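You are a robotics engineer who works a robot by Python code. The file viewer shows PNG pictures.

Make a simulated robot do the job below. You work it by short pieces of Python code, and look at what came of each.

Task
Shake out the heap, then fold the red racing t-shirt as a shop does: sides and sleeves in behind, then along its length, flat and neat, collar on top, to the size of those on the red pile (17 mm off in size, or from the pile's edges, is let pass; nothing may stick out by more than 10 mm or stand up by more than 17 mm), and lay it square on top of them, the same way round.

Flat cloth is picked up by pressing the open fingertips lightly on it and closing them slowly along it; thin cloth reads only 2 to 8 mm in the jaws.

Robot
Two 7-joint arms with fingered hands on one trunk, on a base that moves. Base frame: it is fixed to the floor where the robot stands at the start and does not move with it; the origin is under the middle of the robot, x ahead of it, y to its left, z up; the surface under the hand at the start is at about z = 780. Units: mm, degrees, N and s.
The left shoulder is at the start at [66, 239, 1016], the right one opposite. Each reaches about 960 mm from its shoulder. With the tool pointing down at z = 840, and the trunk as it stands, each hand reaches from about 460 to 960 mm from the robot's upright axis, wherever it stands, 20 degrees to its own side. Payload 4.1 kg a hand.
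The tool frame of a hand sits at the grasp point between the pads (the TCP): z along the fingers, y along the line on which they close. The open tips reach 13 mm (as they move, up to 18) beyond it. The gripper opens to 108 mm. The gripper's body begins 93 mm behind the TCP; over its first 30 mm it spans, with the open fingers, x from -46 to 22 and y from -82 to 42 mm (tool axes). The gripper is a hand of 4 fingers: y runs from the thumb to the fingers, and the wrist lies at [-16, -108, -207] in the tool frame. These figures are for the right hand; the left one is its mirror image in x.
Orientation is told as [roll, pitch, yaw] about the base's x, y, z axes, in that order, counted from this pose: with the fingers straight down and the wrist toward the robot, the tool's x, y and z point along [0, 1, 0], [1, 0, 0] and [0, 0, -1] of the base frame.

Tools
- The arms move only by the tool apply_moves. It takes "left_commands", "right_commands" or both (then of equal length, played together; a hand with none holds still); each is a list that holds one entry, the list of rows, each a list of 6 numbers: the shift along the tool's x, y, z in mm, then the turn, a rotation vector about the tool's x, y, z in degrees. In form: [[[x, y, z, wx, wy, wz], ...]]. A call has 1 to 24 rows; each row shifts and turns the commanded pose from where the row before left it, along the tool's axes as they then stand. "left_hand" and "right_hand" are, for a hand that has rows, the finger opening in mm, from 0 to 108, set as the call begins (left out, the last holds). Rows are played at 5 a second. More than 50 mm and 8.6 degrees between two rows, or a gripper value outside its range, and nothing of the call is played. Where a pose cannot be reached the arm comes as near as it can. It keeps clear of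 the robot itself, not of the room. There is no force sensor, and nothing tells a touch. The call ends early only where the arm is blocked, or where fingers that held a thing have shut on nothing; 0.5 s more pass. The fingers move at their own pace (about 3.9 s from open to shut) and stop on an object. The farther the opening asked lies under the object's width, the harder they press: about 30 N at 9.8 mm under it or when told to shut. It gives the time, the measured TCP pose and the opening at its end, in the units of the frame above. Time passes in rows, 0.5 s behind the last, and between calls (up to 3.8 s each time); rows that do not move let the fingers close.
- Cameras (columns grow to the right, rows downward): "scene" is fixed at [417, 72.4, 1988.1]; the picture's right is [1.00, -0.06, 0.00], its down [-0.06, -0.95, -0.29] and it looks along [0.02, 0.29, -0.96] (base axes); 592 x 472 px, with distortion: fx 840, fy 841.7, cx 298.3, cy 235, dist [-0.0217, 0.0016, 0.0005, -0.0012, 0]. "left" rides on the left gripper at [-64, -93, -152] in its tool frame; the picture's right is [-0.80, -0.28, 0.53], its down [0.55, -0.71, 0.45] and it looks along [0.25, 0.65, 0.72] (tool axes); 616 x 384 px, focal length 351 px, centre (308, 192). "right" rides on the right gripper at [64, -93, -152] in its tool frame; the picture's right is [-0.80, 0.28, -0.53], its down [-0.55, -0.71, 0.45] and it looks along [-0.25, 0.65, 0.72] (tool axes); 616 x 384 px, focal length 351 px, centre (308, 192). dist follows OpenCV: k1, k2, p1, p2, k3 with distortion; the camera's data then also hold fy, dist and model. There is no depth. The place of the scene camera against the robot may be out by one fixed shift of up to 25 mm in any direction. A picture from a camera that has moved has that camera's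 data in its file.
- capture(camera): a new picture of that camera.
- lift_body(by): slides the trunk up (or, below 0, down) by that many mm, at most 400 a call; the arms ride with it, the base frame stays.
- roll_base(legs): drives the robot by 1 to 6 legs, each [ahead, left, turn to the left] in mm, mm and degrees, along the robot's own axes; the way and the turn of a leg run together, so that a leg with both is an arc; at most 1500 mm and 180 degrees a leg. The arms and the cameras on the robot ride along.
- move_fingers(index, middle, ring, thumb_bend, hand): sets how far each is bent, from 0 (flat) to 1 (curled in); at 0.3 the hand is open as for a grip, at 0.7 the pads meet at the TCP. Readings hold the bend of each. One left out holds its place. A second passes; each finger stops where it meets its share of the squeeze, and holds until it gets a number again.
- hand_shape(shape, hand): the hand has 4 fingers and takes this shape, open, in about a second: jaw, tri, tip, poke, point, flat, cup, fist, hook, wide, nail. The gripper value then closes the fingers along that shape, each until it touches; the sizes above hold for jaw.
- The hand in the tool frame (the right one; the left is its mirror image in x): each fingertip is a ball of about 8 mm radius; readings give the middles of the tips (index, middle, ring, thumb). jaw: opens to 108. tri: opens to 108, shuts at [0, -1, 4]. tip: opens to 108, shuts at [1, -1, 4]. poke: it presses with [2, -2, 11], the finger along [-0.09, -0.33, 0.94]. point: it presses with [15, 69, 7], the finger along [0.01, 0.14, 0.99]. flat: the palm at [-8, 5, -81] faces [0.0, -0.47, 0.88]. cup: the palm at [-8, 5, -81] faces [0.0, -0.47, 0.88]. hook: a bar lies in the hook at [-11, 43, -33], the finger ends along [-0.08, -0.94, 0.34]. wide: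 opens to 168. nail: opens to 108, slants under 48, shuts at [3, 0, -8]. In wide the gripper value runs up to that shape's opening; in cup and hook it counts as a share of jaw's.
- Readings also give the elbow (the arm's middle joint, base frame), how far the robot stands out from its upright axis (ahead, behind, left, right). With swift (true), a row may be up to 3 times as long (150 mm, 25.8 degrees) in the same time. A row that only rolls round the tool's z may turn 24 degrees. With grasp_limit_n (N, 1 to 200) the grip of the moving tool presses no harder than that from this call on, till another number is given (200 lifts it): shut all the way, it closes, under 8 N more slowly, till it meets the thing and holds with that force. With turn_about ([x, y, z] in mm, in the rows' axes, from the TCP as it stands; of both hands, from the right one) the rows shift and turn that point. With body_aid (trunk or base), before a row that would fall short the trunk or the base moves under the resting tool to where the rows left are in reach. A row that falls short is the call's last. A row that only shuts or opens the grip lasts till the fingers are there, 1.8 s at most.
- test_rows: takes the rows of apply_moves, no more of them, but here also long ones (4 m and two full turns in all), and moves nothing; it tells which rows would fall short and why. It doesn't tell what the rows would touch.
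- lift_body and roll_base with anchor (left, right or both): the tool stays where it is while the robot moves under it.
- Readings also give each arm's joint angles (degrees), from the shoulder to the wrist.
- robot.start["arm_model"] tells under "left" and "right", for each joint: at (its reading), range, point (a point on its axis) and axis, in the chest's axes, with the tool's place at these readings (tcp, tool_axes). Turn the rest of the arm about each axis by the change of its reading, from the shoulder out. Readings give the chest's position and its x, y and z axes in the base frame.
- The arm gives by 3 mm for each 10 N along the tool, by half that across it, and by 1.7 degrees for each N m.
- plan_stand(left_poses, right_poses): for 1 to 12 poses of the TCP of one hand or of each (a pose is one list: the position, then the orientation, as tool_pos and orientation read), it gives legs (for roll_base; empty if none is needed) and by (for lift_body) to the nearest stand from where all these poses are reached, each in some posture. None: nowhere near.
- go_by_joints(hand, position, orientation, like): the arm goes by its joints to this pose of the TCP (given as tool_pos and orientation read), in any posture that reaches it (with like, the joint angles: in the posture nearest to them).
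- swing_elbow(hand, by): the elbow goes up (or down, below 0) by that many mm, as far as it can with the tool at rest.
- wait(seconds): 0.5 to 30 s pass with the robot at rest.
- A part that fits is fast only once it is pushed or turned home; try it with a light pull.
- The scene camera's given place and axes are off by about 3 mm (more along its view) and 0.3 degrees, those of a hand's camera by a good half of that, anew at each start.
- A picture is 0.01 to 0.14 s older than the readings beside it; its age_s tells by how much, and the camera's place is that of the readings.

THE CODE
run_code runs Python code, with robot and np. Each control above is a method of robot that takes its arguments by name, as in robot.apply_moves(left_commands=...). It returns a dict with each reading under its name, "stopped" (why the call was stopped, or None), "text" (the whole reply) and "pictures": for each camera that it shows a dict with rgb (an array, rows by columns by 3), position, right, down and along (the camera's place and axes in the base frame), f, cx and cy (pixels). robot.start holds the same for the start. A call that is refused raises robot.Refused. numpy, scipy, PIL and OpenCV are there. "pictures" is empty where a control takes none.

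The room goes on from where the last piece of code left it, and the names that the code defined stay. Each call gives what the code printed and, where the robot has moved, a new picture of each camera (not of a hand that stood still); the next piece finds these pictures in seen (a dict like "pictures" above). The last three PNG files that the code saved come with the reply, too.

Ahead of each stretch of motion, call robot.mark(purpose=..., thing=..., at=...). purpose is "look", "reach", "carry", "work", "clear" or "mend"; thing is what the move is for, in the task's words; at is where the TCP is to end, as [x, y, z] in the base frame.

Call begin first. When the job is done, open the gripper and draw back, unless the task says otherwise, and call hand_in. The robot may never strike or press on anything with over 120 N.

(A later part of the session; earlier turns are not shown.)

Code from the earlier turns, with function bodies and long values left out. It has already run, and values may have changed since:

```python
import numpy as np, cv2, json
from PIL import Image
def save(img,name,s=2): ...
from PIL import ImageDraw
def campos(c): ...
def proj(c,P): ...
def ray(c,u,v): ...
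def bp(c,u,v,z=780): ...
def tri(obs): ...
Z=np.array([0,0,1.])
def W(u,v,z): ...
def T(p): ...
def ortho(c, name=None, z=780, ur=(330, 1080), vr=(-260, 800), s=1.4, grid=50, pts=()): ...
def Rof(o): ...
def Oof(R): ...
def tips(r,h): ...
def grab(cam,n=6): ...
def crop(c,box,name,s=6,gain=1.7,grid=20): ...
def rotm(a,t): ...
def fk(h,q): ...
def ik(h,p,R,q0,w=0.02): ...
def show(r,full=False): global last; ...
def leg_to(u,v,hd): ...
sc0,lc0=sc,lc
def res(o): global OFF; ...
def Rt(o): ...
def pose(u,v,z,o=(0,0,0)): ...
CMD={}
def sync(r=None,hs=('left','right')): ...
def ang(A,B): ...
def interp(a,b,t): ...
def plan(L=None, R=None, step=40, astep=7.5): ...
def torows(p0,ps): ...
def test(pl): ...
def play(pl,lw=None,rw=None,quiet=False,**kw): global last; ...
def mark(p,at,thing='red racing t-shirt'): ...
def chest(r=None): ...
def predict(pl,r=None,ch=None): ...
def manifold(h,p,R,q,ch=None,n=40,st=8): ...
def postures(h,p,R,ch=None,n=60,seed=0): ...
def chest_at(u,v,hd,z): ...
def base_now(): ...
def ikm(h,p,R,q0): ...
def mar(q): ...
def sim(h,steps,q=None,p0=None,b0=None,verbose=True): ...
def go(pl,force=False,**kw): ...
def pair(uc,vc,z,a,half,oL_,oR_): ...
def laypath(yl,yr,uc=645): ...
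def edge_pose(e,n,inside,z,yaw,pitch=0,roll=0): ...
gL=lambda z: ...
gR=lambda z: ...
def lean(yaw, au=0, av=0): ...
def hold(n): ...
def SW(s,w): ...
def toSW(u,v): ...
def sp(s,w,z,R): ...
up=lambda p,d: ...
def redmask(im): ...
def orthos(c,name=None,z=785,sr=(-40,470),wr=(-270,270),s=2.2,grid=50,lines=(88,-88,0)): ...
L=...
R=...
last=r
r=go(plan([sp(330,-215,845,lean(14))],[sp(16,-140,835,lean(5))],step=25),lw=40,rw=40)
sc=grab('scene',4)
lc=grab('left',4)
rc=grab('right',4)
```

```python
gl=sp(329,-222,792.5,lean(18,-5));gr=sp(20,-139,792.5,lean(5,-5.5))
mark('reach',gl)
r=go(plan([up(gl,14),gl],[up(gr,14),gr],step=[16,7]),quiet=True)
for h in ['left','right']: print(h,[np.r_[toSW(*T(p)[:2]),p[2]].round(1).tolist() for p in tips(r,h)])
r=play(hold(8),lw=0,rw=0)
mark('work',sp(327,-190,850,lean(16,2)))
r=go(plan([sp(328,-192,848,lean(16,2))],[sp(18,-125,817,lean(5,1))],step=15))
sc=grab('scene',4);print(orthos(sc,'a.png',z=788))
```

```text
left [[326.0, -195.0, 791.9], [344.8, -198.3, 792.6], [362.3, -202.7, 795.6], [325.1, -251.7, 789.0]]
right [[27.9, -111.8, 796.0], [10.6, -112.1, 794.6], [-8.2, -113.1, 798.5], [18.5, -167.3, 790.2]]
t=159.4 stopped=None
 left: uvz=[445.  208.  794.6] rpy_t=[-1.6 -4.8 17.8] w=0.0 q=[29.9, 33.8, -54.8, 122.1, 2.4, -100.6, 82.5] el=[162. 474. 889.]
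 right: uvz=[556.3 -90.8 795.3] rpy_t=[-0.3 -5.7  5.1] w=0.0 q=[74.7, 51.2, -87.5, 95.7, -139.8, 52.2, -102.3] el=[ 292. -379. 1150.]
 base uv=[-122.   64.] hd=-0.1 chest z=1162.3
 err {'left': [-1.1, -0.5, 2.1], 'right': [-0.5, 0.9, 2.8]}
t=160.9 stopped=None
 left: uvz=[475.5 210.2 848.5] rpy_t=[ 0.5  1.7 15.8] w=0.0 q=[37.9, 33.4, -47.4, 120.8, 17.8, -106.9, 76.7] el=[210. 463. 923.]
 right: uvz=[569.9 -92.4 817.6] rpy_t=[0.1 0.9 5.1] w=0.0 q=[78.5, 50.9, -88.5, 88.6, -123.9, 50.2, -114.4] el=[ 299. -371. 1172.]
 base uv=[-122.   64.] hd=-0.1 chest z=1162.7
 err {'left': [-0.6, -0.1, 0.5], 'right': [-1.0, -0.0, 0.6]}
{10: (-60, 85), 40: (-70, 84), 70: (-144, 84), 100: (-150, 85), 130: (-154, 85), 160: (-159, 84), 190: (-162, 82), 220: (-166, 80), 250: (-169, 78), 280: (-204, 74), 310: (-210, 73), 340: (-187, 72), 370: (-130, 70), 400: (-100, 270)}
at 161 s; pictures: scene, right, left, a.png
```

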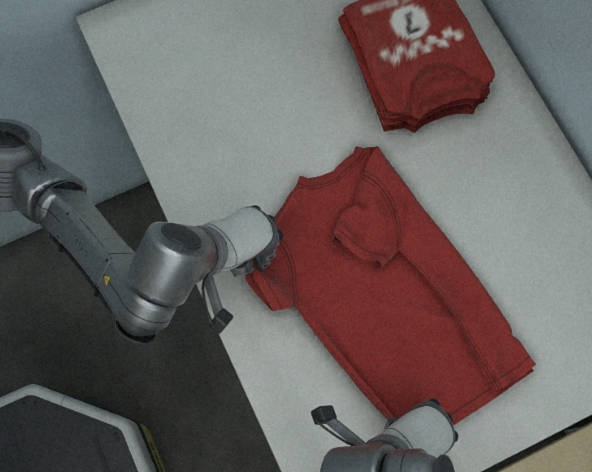

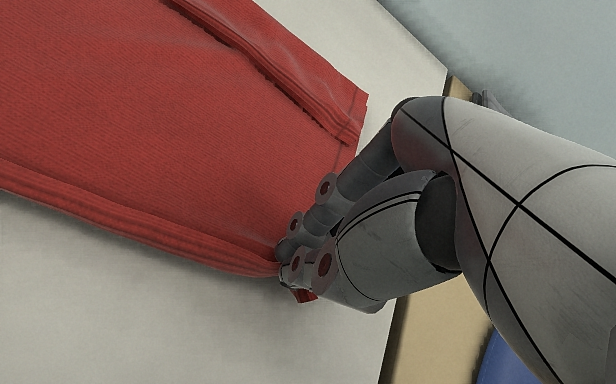

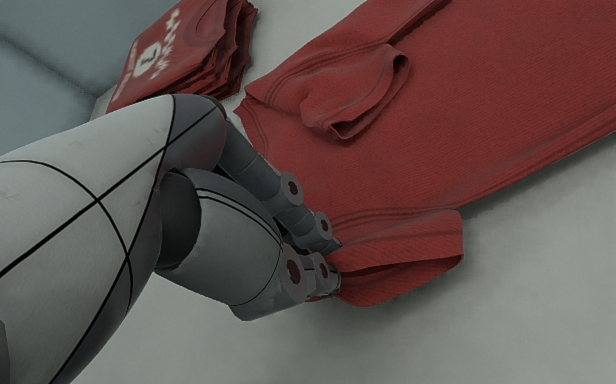

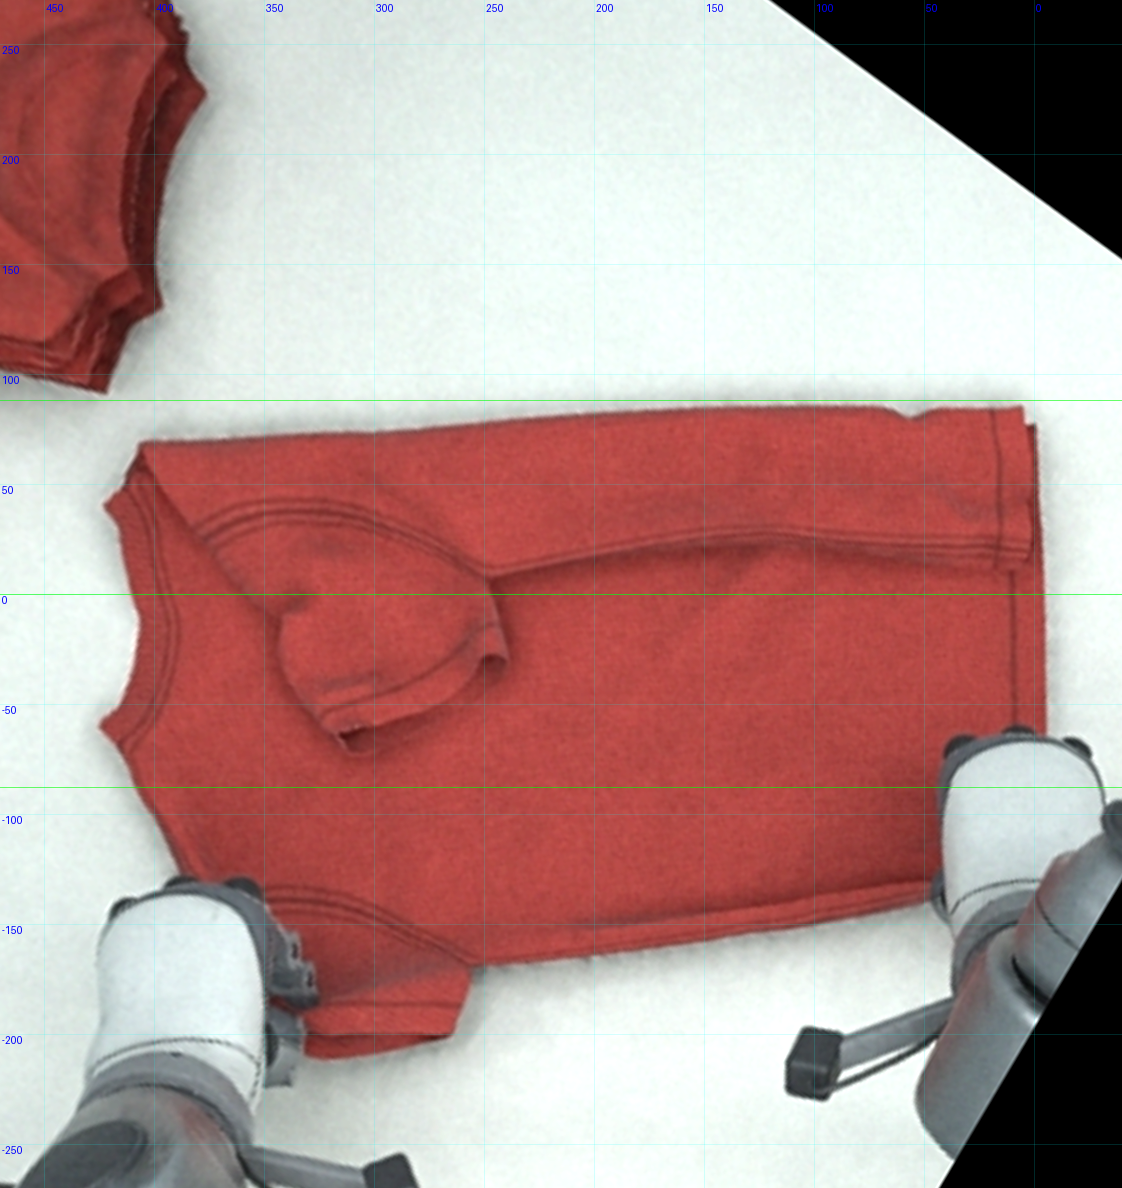

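```python
SA=6.6
for h in CMD: print(h,toSW(*T(CMD[h][0])[:2]).round(1))
L=[sp(331,-145,886,lean(12,7)),sp(332,-92,902,lean(9,12)),sp(332,-45,888,lean(7,16)),sp(331,-16,853,lean(6,19)),sp(330,-7,826,lean(6,20))]
R=[sp(16,-108,827,lean(5,6)),sp(15,-93,829,lean(5,10)),sp(15,-80,825,lean(5,14)),sp(15,-71,817,lean(5,17)),sp(16,-67,810,lean(5,18))]
pl=plan(L,R,step=20);predict(pl)
mark('work',L[-1])
r=go(pl)
sc=grab('scene',4);print(orthos(sc,'a.png',z=788))
```

```text
left [ 332.6 -183.9]
right [  21.  -124.5]
left q [ 60.  25. -44.  65.  43. -87.  45.] elbow [ 312.  375. 1017.] vmax 459.0 zmin 934.0 err 0.0
right q [  77.   38.  -84.   53.  -94.   57. -152.] elbow [ 332. -301. 1131.] vmax -301.0 zmin 1131.0 err 0.0
t=164.7 stopped=None
 left: uvz=[652.3 227.4 826.5] rpy_t=[ 2.1 19.8  6.4] w=0.0 q=[59.5, 25.3, -43.9, 67.0, 43.1, -87.5, 45.6] el=[ 308.  379. 1016.]
 right: uvz=[628.4 -90.8 809.9] rpy_t=[ 1.5 17.7  5.2] w=0.0 q=[77.3, 38.9, -84.8, 55.0, -93.7, 56.5, -150.5] el=[ 328. -304. 1138.]
 base uv=[-122.   64.] hd=-0.1 chest z=1162.8
 err {'left': [0.2, -0.6, 0.5], 'right': [-0.2, -0.0, -0.1]}
{10: (24, 88), 40: (-108, 87), 70: (-109, 87), 100: (-110, 88), 130: (-109, 88), 160: (-106, 88), 190: (-105, 86), 220: (-105, 85), 250: (-105, 83), 280: (-104, 81), 310: (-103, 80), 340: (-102, -82), 400: (137, 270)}
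at 165 s; pictures: scene, right, left, a.png
```

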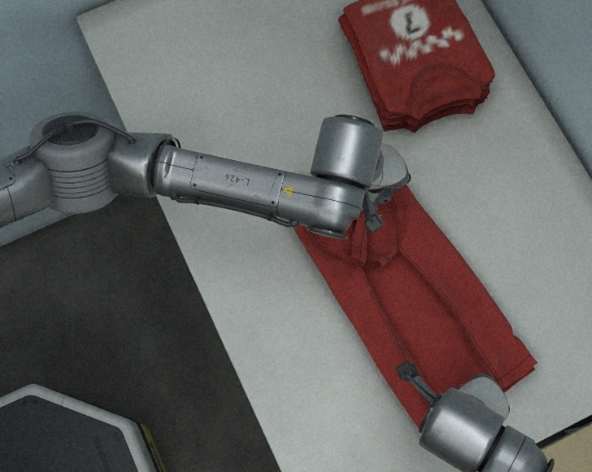

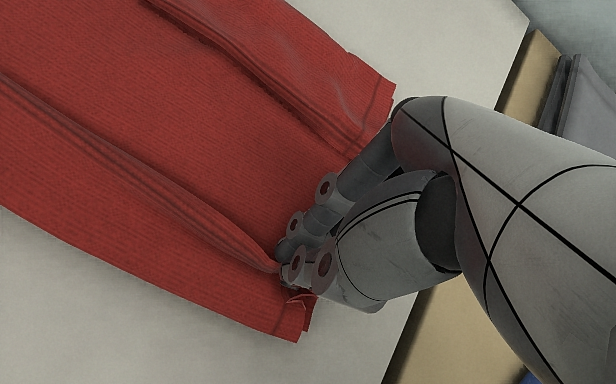

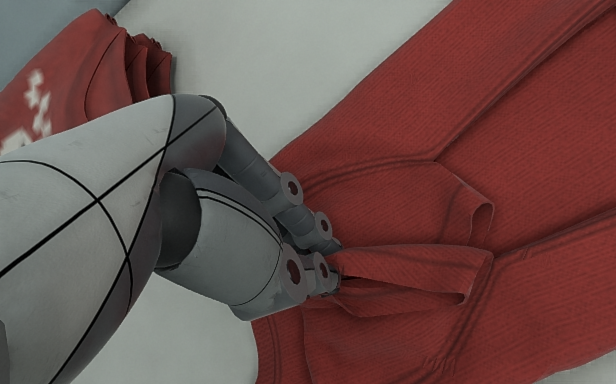

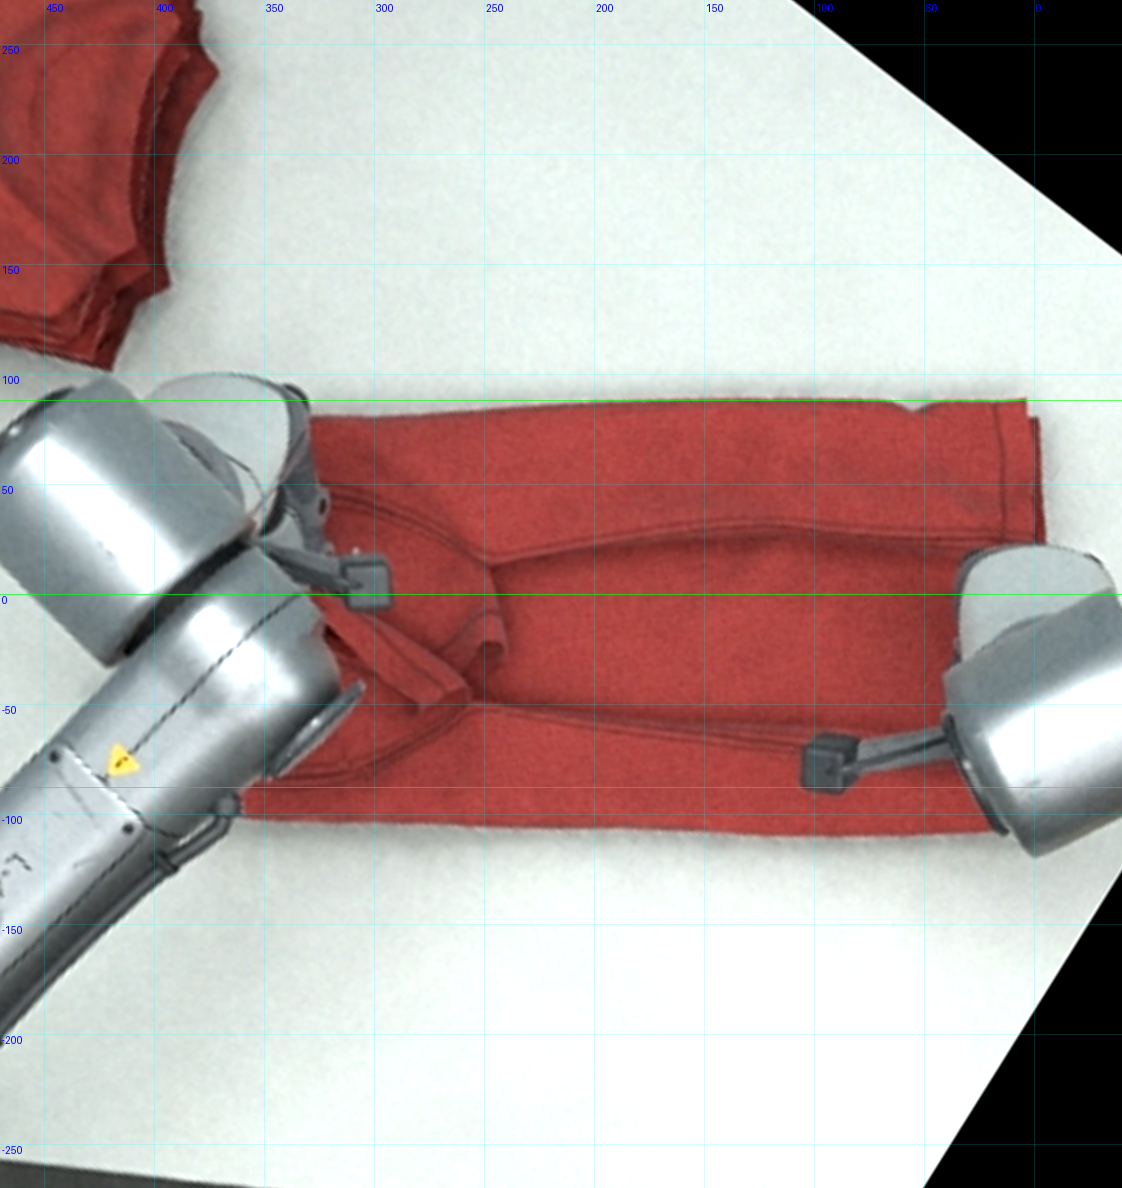

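```python
L=[sp(330,20,824,lean(6,20))];R=[sp(16,-25,808,lean(5,18))]
mark('work',L[-1])
r=go(plan(L,R,step=9))
sc=grab('scene',4);print(orthos(sc,'a.png',z=788))
```

```text
t=166.4 stopped=None
 left: uvz=[678.7 230.6 824.9] rpy_t=[ 2.1 19.8  6.4] w=0.0 q=[63.4, 22.7, -44.6, 56.4, 44.4, -83.2, 41.4] el=[ 322.  355. 1034.]
 right: uvz=[669.8 -85.1 808.6] rpy_t=[ 1.5 17.9  5.3] w=0.0 q=[77.3, 31.3, -82.4, 38.5, -89.9, 57.5, -161.4] el=[ 340. -257. 1123.]
 base uv=[-122.   64.] hd=-0.1 chest z=1162.8
 err {'left': [-0.2, -0.5, 0.9], 'right': [-0.5, 0.9, 0.6]}
{10: (-83, 94), 40: (-84, 92), 70: (-86, 91), 100: (-88, 90), 130: (-90, 90), 160: (-93, 89), 190: (-94, 87), 220: (-95, 85), 250: (-95, 83), 280: (-96, 80), 310: (-96, 80), 340: (-95, -46), 370: (-91, -82), 400: (137, 270)}
at 166 s; pictures: scene, right, left, a.png
```

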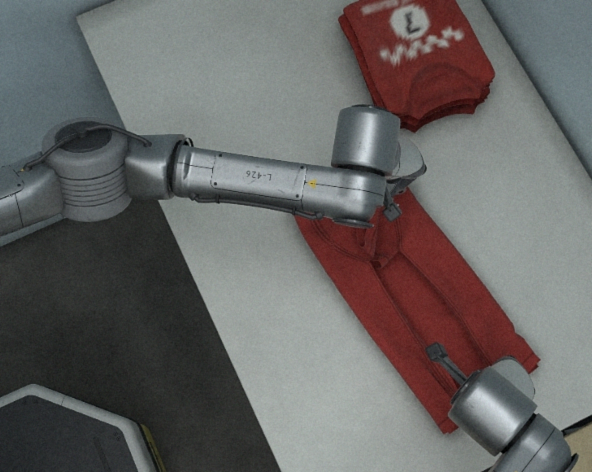

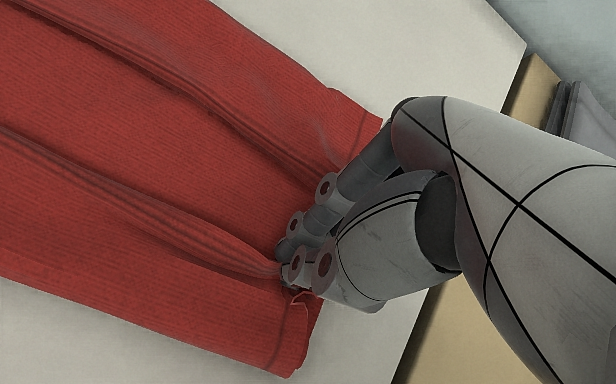

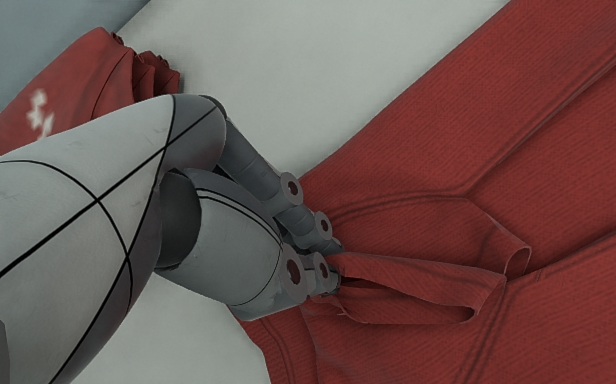

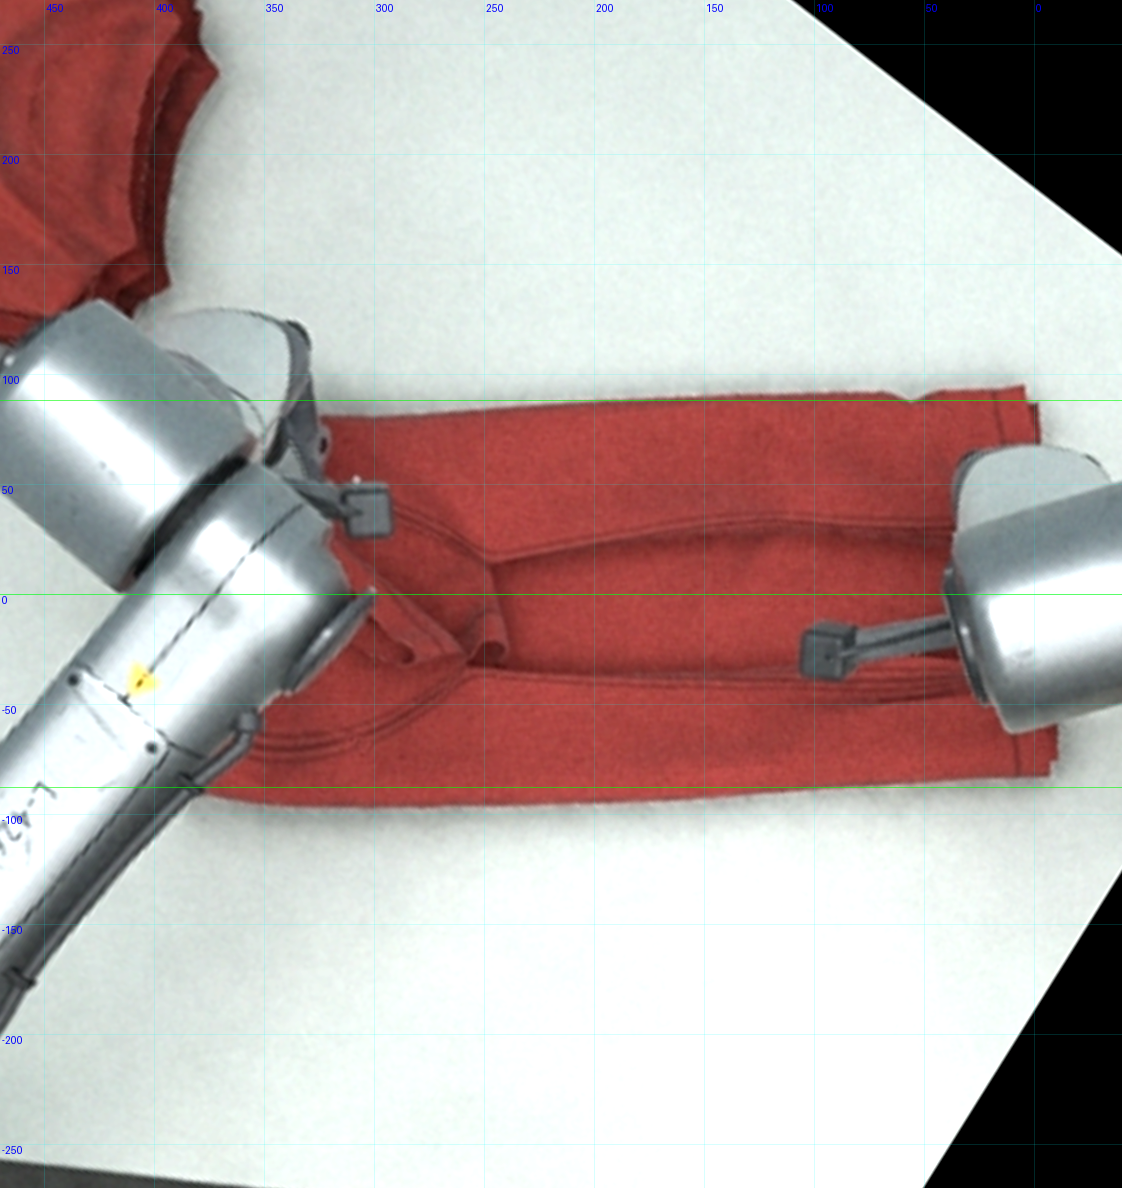

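```python
mark('work',sp(330,33,820,lean(6,12)))
r=go(plan([sp(330,33,820,lean(6,12))],[sp(16,-16,807,lean(5,8))],step=7),quiet=True)
sc=grab('scene',3);print(orthos(sc,'b.png',z=788))
mark('clear',sp(345,70,880,lean(-10,-5)))
L=[CMD['left']]*3+[sp(330,38,818,lean(6,5)),sp(329,48,815,lean(6,-2)),sp(327,60,813,lean(6,-8)),sp(325,74,813,lean(6,-12)),sp(325,84,820,lean(5,-12)),sp(330,84,845,lean(0,-10)),sp(340,75,875,lean(-6,-8))]
R=[CMD['right']]*3+[sp(16,-13,806,lean(5,1)),sp(16,-7,805,lean(5,-6)),sp(16,1,805,lean(5,-12)),sp(16,10,806,lean(5,-15)),sp(15,14,815,lean(5,-14)),sp(8,10,840,lean(5,-10)),sp(-5,0,868,lean(5,-5))]
r=go({'left':L,'right':R},lw=28,rw=24)
sc=grab('scene',4);print(orthos(sc,'a.png',z=788))
```

```text
{10: (65, 95), 40: (-82, 94), 70: (-83, 92), 100: (-84, 92), 130: (-85, 91), 160: (-86, 90), 190: (-87, 88), 220: (-87, 86), 250: (-88, 84), 280: (-89, 81), 310: (-89, 80), 340: (-88, 20), 400: (137, 270)}
t=171.3 stopped=None
 left: uvz=[731.7 246.8 876. ] rpy_t=[ 0.8 -7.9 -6.3] w=28.1 q=[56.5, 32.5, -46.4, 73.8, 32.2, -60.7, 41.3] el=[ 292.  429. 1017.]
 right: uvz=[ 696.7 -103.7  868.4] rpy_t=[-0.3 -4.9  5. ] w=25.2 q=[84.2, 43.9, -92.4, 63.1, -109.2, 39.1, -133.0] el=[ 324. -321. 1191.]
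 base uv=[-122.   64.] hd=-0.1 chest z=1164.9
 err {'left': [-0.7, -0.6, 1.0], 'right': [-0.9, 0.2, 0.4]}
{10: (79, 95), 40: (-81, 94), 70: (-59, 92), 100: (-84, 92), 130: (-85, 91), 160: (-86, 90), 190: (-87, 88), 220: (-88, 86), 250: (-88, 84), 280: (-89, 81), 310: (-89, 81), 340: (-89, 80), 370: (-86, 58), 400: (-8, 270)}
at 171 s; pictures: scene, right, left, b.png, a.png
```

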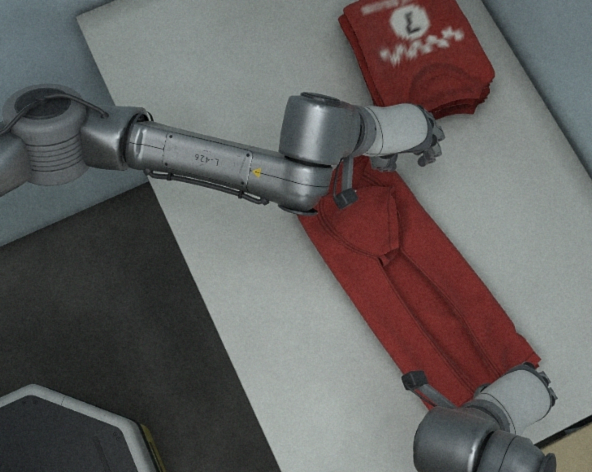

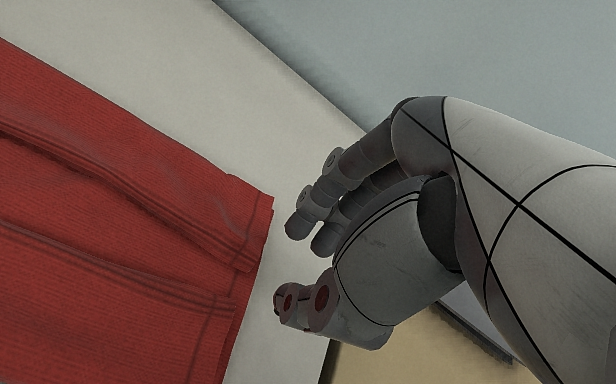

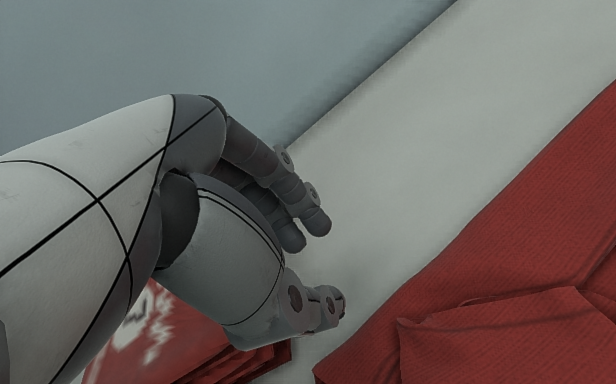

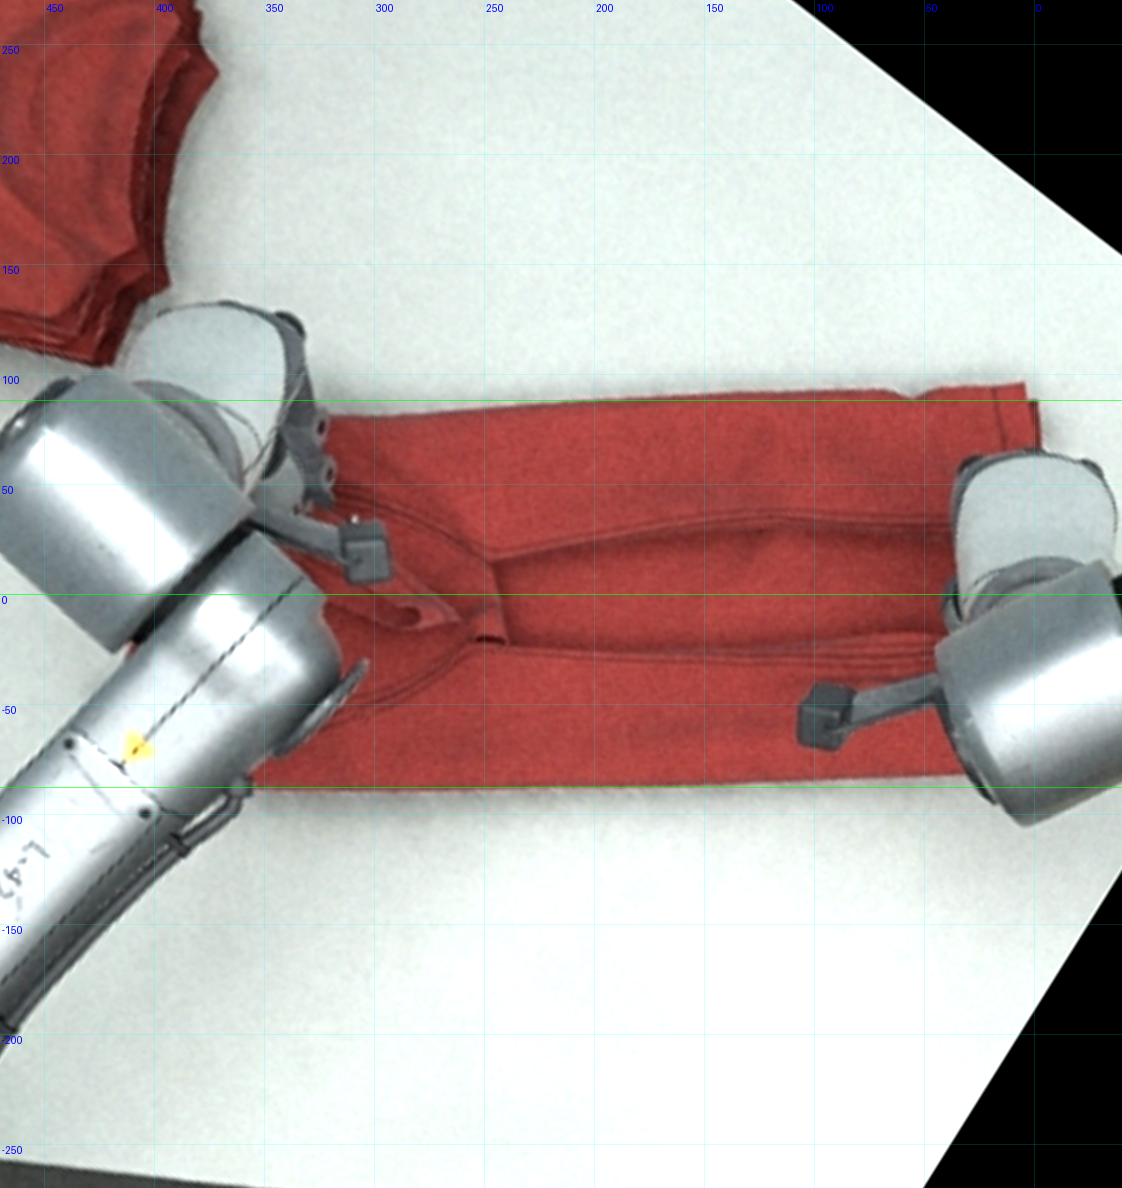

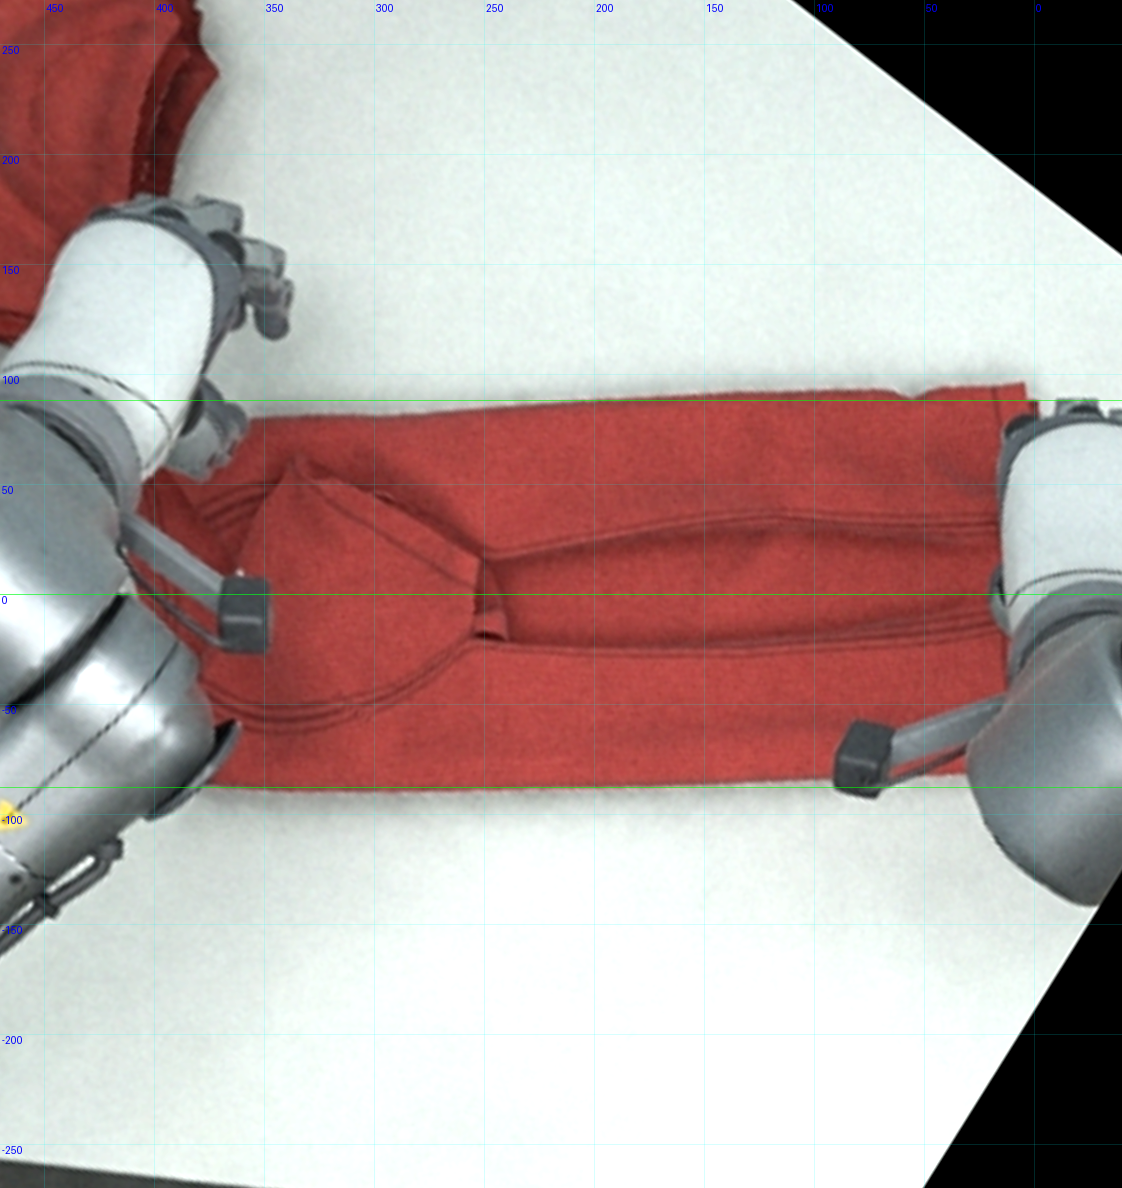

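```python
for B in [(20,70,0,1163),(40,100,0,1163)]:
  for yl_,yr_ in [(-70,40)]:
    print(B)
    sim('left',[(None,B),(sp(20,62,850,lean(yl_)),None),(sp(20,62,794,lean(yl_)),None),(sp(190,60,920,lean(yl_,0,10)),None),(sp(380,55,815,lean(yl_,0,20)),None)])
    sim('right',[(None,B),(sp(18,-50,850,lean(yr_)),None),(sp(18,-50,794,lean(yr_)),None),(sp(190,-55,920,lean(yr_,0,7)),None),(sp(380,-60,815,lean(yr_,0,14)),None)])
print('transfer, left hand')
ql=np.array([50,40,-30,60,100,-75,-60.])
for B in [(40,100,0,1163),(60,170,5,1163),(80,200,10,1120)]:
    print(B)
    sim('left',[(pose(690,200,900,lean(20)),(40,100,0,1163)),(pose(672,125,800,lean(90,0,-25)),None),(pose(700,220,1060,lean(88,0,0)),None),(pose(845,330,1070,lean(86,0,10)),B),(pose(857,515,855,lean(86,0,30)),None)],q=ql,p0=sp(380,55,815,lean(-70,0,20)),b0=(40,100,0,1163))
```

```text
(20, 70, 0, 1163)
  l [732. 247. 875.] q [ 43.  40. -45. 106.  24. -76.  53.] el [366. 505. 970.] vmax 505 marg 38 err 0.0
  l [756. -72. 850.] q [ 71.   8. -54.  57.  72. -59. -17.] el [ 470.  255. 1056.] vmax 490 marg 31 err 0.0
  l [756. -72. 794.] q [ 69.   5. -56.  50.  73. -55. -22.] el [ 460.  239. 1035.] vmax 239 marg 28 err 0.0
  l [735.  97. 920.] q [ 60.  33. -43.  86.  82. -64. -18.] el [ 442.  439. 1039.] vmax 439 marg 34 err 0.0
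  l [708. 285. 815.] q [ 41.  44. -29.  80. 102. -65. -49.] el [351. 534. 981.] vmax 534 marg 50 err 0.0
  r [ 698. -104.  868.] q [  85.   57.  -93.   98. -129.   50. -106.] el [ 422. -384. 1218.] vmax -331 marg 35 err 0.0
  r [645. -87. 850.] q [  83.   61. -100.   95.  -96.   27. -163.] el [ 405. -408. 1215.] vmax -391 marg 9 err 0.0
  r [645. -87. 794.] q [  78.   58. -100.   92. -101.   23. -161.] el [ 414. -398. 1181.] vmax -398 marg 11 err 0.0
  r [621.  83. 920.] q [  96.   41.  -94.   96. -106.   49. -138.] el [ 471. -271. 1259.] vmax -271 marg 19 err 0.0
  r [594. 272. 815.] q [  94.    6.  -95.   67. -110.   55. -132.] el [ 480.  -56. 1177.] vmax -56 marg 29 err 0.0
(40, 100, 0, 1163)
  l [732. 247. 875.] q [ 43.  38. -46. 109.  21. -80.  56.] el [389. 521. 960.] vmax 521 marg 35 err 0.0
  l [756. -72. 850.] q [ 71.   6. -56.  59.  69. -59. -12.] el [ 487.  273. 1051.] vmax 506 marg 29 err 0.0
  l [756. -72. 794.] q [ 68.   3. -57.  53.  69. -54. -17.] el [ 476.  259. 1030.] vmax 259 marg 26 err 0.0
  l [735.  97. 920.] q [ 59.  32. -44.  91.  79. -63. -12.] el [ 462.  462. 1032.] vmax 462 marg 33 err 0.0
  l [708. 285. 815.] q [ 38.  44. -31.  88.  98. -61. -44.] el [361. 568. 973.] vmax 568 marg 51 err 0.0
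  r [ 698. -104.  868.] q [  83.   62.  -93.  103. -130.   49. -106.] el [ 421. -381. 1221.] vmax -329 marg 34 err 0.0
  r [645. -87. 850.] q [  83.   66. -102.   99.  -96.   25. -165.] el [ 403. -400. 1224.] vmax -387 marg 7 err 0.0
  r [645. -87. 794.] q [  78.   62. -102.   96. -102.   21. -161.] el [ 415. -391. 1191.] vmax -391 marg 11 err 0.0
  r [621.  83. 920.] q [  96.   46.  -94.  102. -108.   49. -135.] el [ 480. -272. 1263.] vmax -272 marg 19 err 0.0
  r [594. 272. 815.] q [  93.   11.  -95.   77. -114.   57. -127.] el [ 507.  -55. 1184.] vmax -55 marg 34 err 0.0
transfer, left hand
(40, 100, 0, 1163)
  l [690. 200. 900.] q [  43.   16.  -37.  106.    6. -113.   65.] el [403. 389. 911.] vmax 563 marg 2 err 0.0
  l [672. 125. 800.] q [  72.  -23.  -68.    8.   24. -115.  134.] el [ 394.  101. 1028.] vmax 359 marg 0 err 20.6
  l [ 700.  220. 1060.] q [  80.  -23.   41.   58.  -79. -115.   72.] el [ 436.  122. 1087.] vmax 146 marg 0 err 49.4
  l [ 845.  330. 1070.] q [  93.    1.   52.   22.  -64. -103.   83.] el [ 504.  241. 1196.] vmax 241 marg 0 err 2.6
  l [857. 515. 855.] q [ 77.  34. -77.  21.  87. -78.  89.] el [ 498.  435. 1130.] vmax 435 marg 11 err 5.1
(60, 170, 5, 1163)
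  l [690. 200. 900.] q [  43.   16.  -37.  106.    6. -113.   65.] el [403. 389. 911.] vmax 563 marg 2 err 0.0
  l [672. 125. 800.] q [  72.  -23.  -68.    8.   24. -115.  134.] el [ 394.  101. 1028.] vmax 359 marg 0 err 20.6
  l [ 700.  220. 1060.] q [  80.  -23.   41.   58.  -79. -115.   72.] el [ 436.  122. 1087.] vmax 146 marg 0 err 49.4
  l [ 845.  330. 1070.] q [ 100.   -4.   52.    7.  -60. -102.   96.] el [ 496.  304. 1237.] vmax 304 marg 0 err 15.0
  l [857. 515. 855.] q [ 78.  13.  12.  10.  -2. -84.  84.] el [ 509.  438. 1128.] vmax 438 marg 8 err 0.5
(80, 200, 10, 1120)
  l [690. 200. 900.] q [  43.   16.  -37.  106.    6. -113.   65.] el [403. 389. 911.] vmax 563 marg 2 err 0.0
  l [672. 125. 800.] q [  72.  -23.  -68.    8.   24. -115.  134.] el [ 394.  101. 1028.] vmax 359 marg 0 err 20.6
  l [ 700.  220. 1060.] q [  80.  -23.   41.   58.  -79. -115.   72.] el [ 436.  122. 1087.] vmax 146 marg 0 err 49.4
  l [ 845.  330. 1070.] q [ 107.    2.  -78.   21.   77. -107.  111.] el [ 494.  348. 1216.] vmax 348 marg 0 err 22.7
  l [857. 515. 855.] q [ 77.   4.  14.  25.  -6. -96.  85.] el [ 504.  455. 1061.] vmax 455 marg 0 err 3.7
at 171 s; pictures: none, as the robot has not moved
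```

```python
c,A=chest();P,Q,pts,ax=fk('left',np.array(last['left_joint angles']));pts=c+pts@A.T;ax=ax@A.T
I=Image.fromarray(np.clip(sc['rgb']*1.5,0,255).astype(np.uint8)).resize((592*2,472*2));d=ImageDraw.Draw(I)
tp_,Rr=CMD['left']
print('j6 in tool',(Rr.T@(pts[5]-tp_)).round(0),'j7',(Rr.T@(pts[6]-tp_)).round(0),'axis',(Rr.T@ax[6]).round(2))
a7=ax[6]*np.sign(ax[6][2]);e1=np.cross(a7,Z);e1/=np.linalg.norm(e1);e2=np.cross(a7,e1)
for L_,col in ((30,'yellow'),(55,'lime')):
    ring=[pts[5]+a7*L_+42*(np.cos(t)*e1+np.sin(t)*e2) for t in np.linspace(0,6.3,30)]
    d.line([tuple(x) for x in proj(sc,ring)*2],fill=col)
I.save('a.png')
for z in (200,300): print([T(bp(sc,*p,z)).round(0) for p in [(35,385),(140,425),(160,470)]])
print('walls',T(bp(sc0,150,182,0)).round(0),T(bp(sc0,43,228,0)).round(0))
for B in [(70,150,0,1163),(100,170,0,1163),(100,170,0,1110),(100,200,8,1130)]:
    print(B)
    sim('left',[(pose(672,125,800,lean(-83,0,-20)),(30,80,0,1163)),(pose(700,220,1060,lean(-88,0,-5)),None),(pose(845,330,1080,lean(-94,0,0)),B),(pose(857,515,860,lean(-94,0,-10)),None)],q=ql,p0=sp(380,55,815,lean(-70,0,20)),b0=(30,80,0,1163))
```

```text
j6 in tool [  14. -111. -211.] j7 [  14.  -77. -167.] axis [ 0.  -0.6 -0.8]
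[array([-12., 335., 200.]), array([158., 164., 200.]), array([160.,  62., 200.])]
[array([ 11., 311., 300.]), array([171., 149., 300.]), array([174.,  53., 300.])]
walls [381. 738.   0.] [ 94. 739.   0.]
(70, 150, 0, 1163)
  l [672. 125. 800.] q [ 57.  27. -55.  90.  66. -81. -20.] el [ 447.  412. 1002.] vmax 529 marg 34 err 0.0
  l [ 700.  220. 1060.] q [ 69.  42. -32.  90.  95. -95. -30.] el [ 459.  486. 1123.] vmax 486 marg 20 err 0.0
  l [ 845.  330. 1080.] q [  85.   32.  -33.   40.   95. -101.  -64.] el [ 536.  462. 1203.] vmax 492 marg 14 err 0.0
  l [857. 515. 860.] q [ 75.  33. -45.  21.  91. -90. -94.] el [ 527.  486. 1131.] vmax 486 marg 14 err 20.5
(100, 170, 0, 1163)
  l [672. 125. 800.] q [ 57.  27. -55.  90.  66. -81. -20.] el [ 447.  412. 1002.] vmax 529 marg 34 err 0.0
  l [ 700.  220. 1060.] q [ 69.  42. -32.  90.  95. -95. -30.] el [ 459.  486. 1123.] vmax 486 marg 20 err 0.0
  l [ 845.  330. 1080.] q [ 79.  36. -32.  59.  97. -99. -53.] el [ 557.  520. 1169.] vmax 520 marg 16 err 0.0
  l [857. 515. 860.] q [ 68.  37. -39.  38.  88. -93. -84.] el [ 540.  543. 1101.] vmax 558 marg 16 err 0.0
(100, 170, 0, 1110)
  l [672. 125. 800.] q [ 57.  27. -55.  90.  66. -81. -20.] el [ 447.  412. 1002.] vmax 529 marg 34 err 0.0
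  l [ 700.  220. 1060.] q [ 69.  42. -32.  90.  95. -95. -30.] el [ 459.  486. 1123.] vmax 486 marg 20 err 0.0
  l [ 845.  330. 1080.] q [  84.   35.  -31.   55.   98. -103.  -52.] el [ 560.  507. 1153.] vmax 509 marg 12 err 0.0
  l [857. 515. 860.] q [ 70.  39. -38.  43.  89. -97. -80.] el [ 538.  556. 1068.] vmax 560 marg 12 err 0.0
(100, 200, 8, 1130)
  l [672. 125. 800.] q [ 57.  27. -55.  90.  66. -81. -20.] el [ 447.  412. 1002.] vmax 529 marg 34 err 0.0
  l [ 700.  220. 1060.] q [ 69.  42. -32.  90.  95. -95. -30.] el [ 459.  486. 1123.] vmax 486 marg 20 err 0.0
  l [ 845.  330. 1080.] q [  94.   19.  -35.   33.   95. -100.  -63.] el [ 537.  473. 1203.] vmax 503 marg 15 err 0.0
  l [857. 515. 860.] q [ 81.  22. -47.  21.  91. -92. -89.] el [ 533.  517. 1115.] vmax 521 marg 16 err 9.5
at 171 s; pictures: a.png
```

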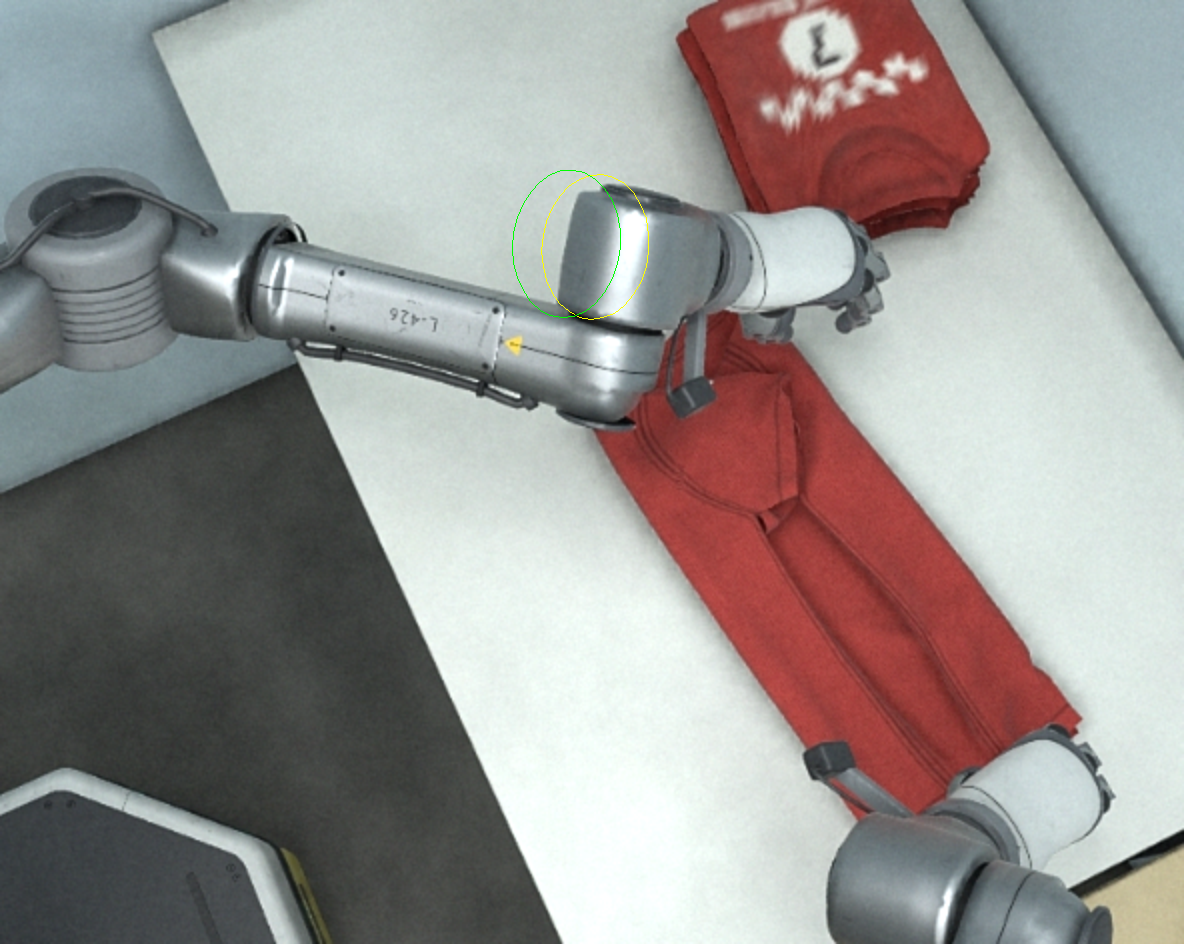

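```python
lc=grab('left',5);rc=grab('right',5);sc=grab('scene',8)
crop(sc,(310,160,450,290),'a.png',8,1.9,10);crop(lc,(380,220,616,384),'b.png',5,2.0,10);orthos(rc,'c.png',z=788,sr=(-40,200),wr=(-100,120),s=4,grid=20)
```

```text
at 171 s; pictures: a.png, b.png, c.png
```

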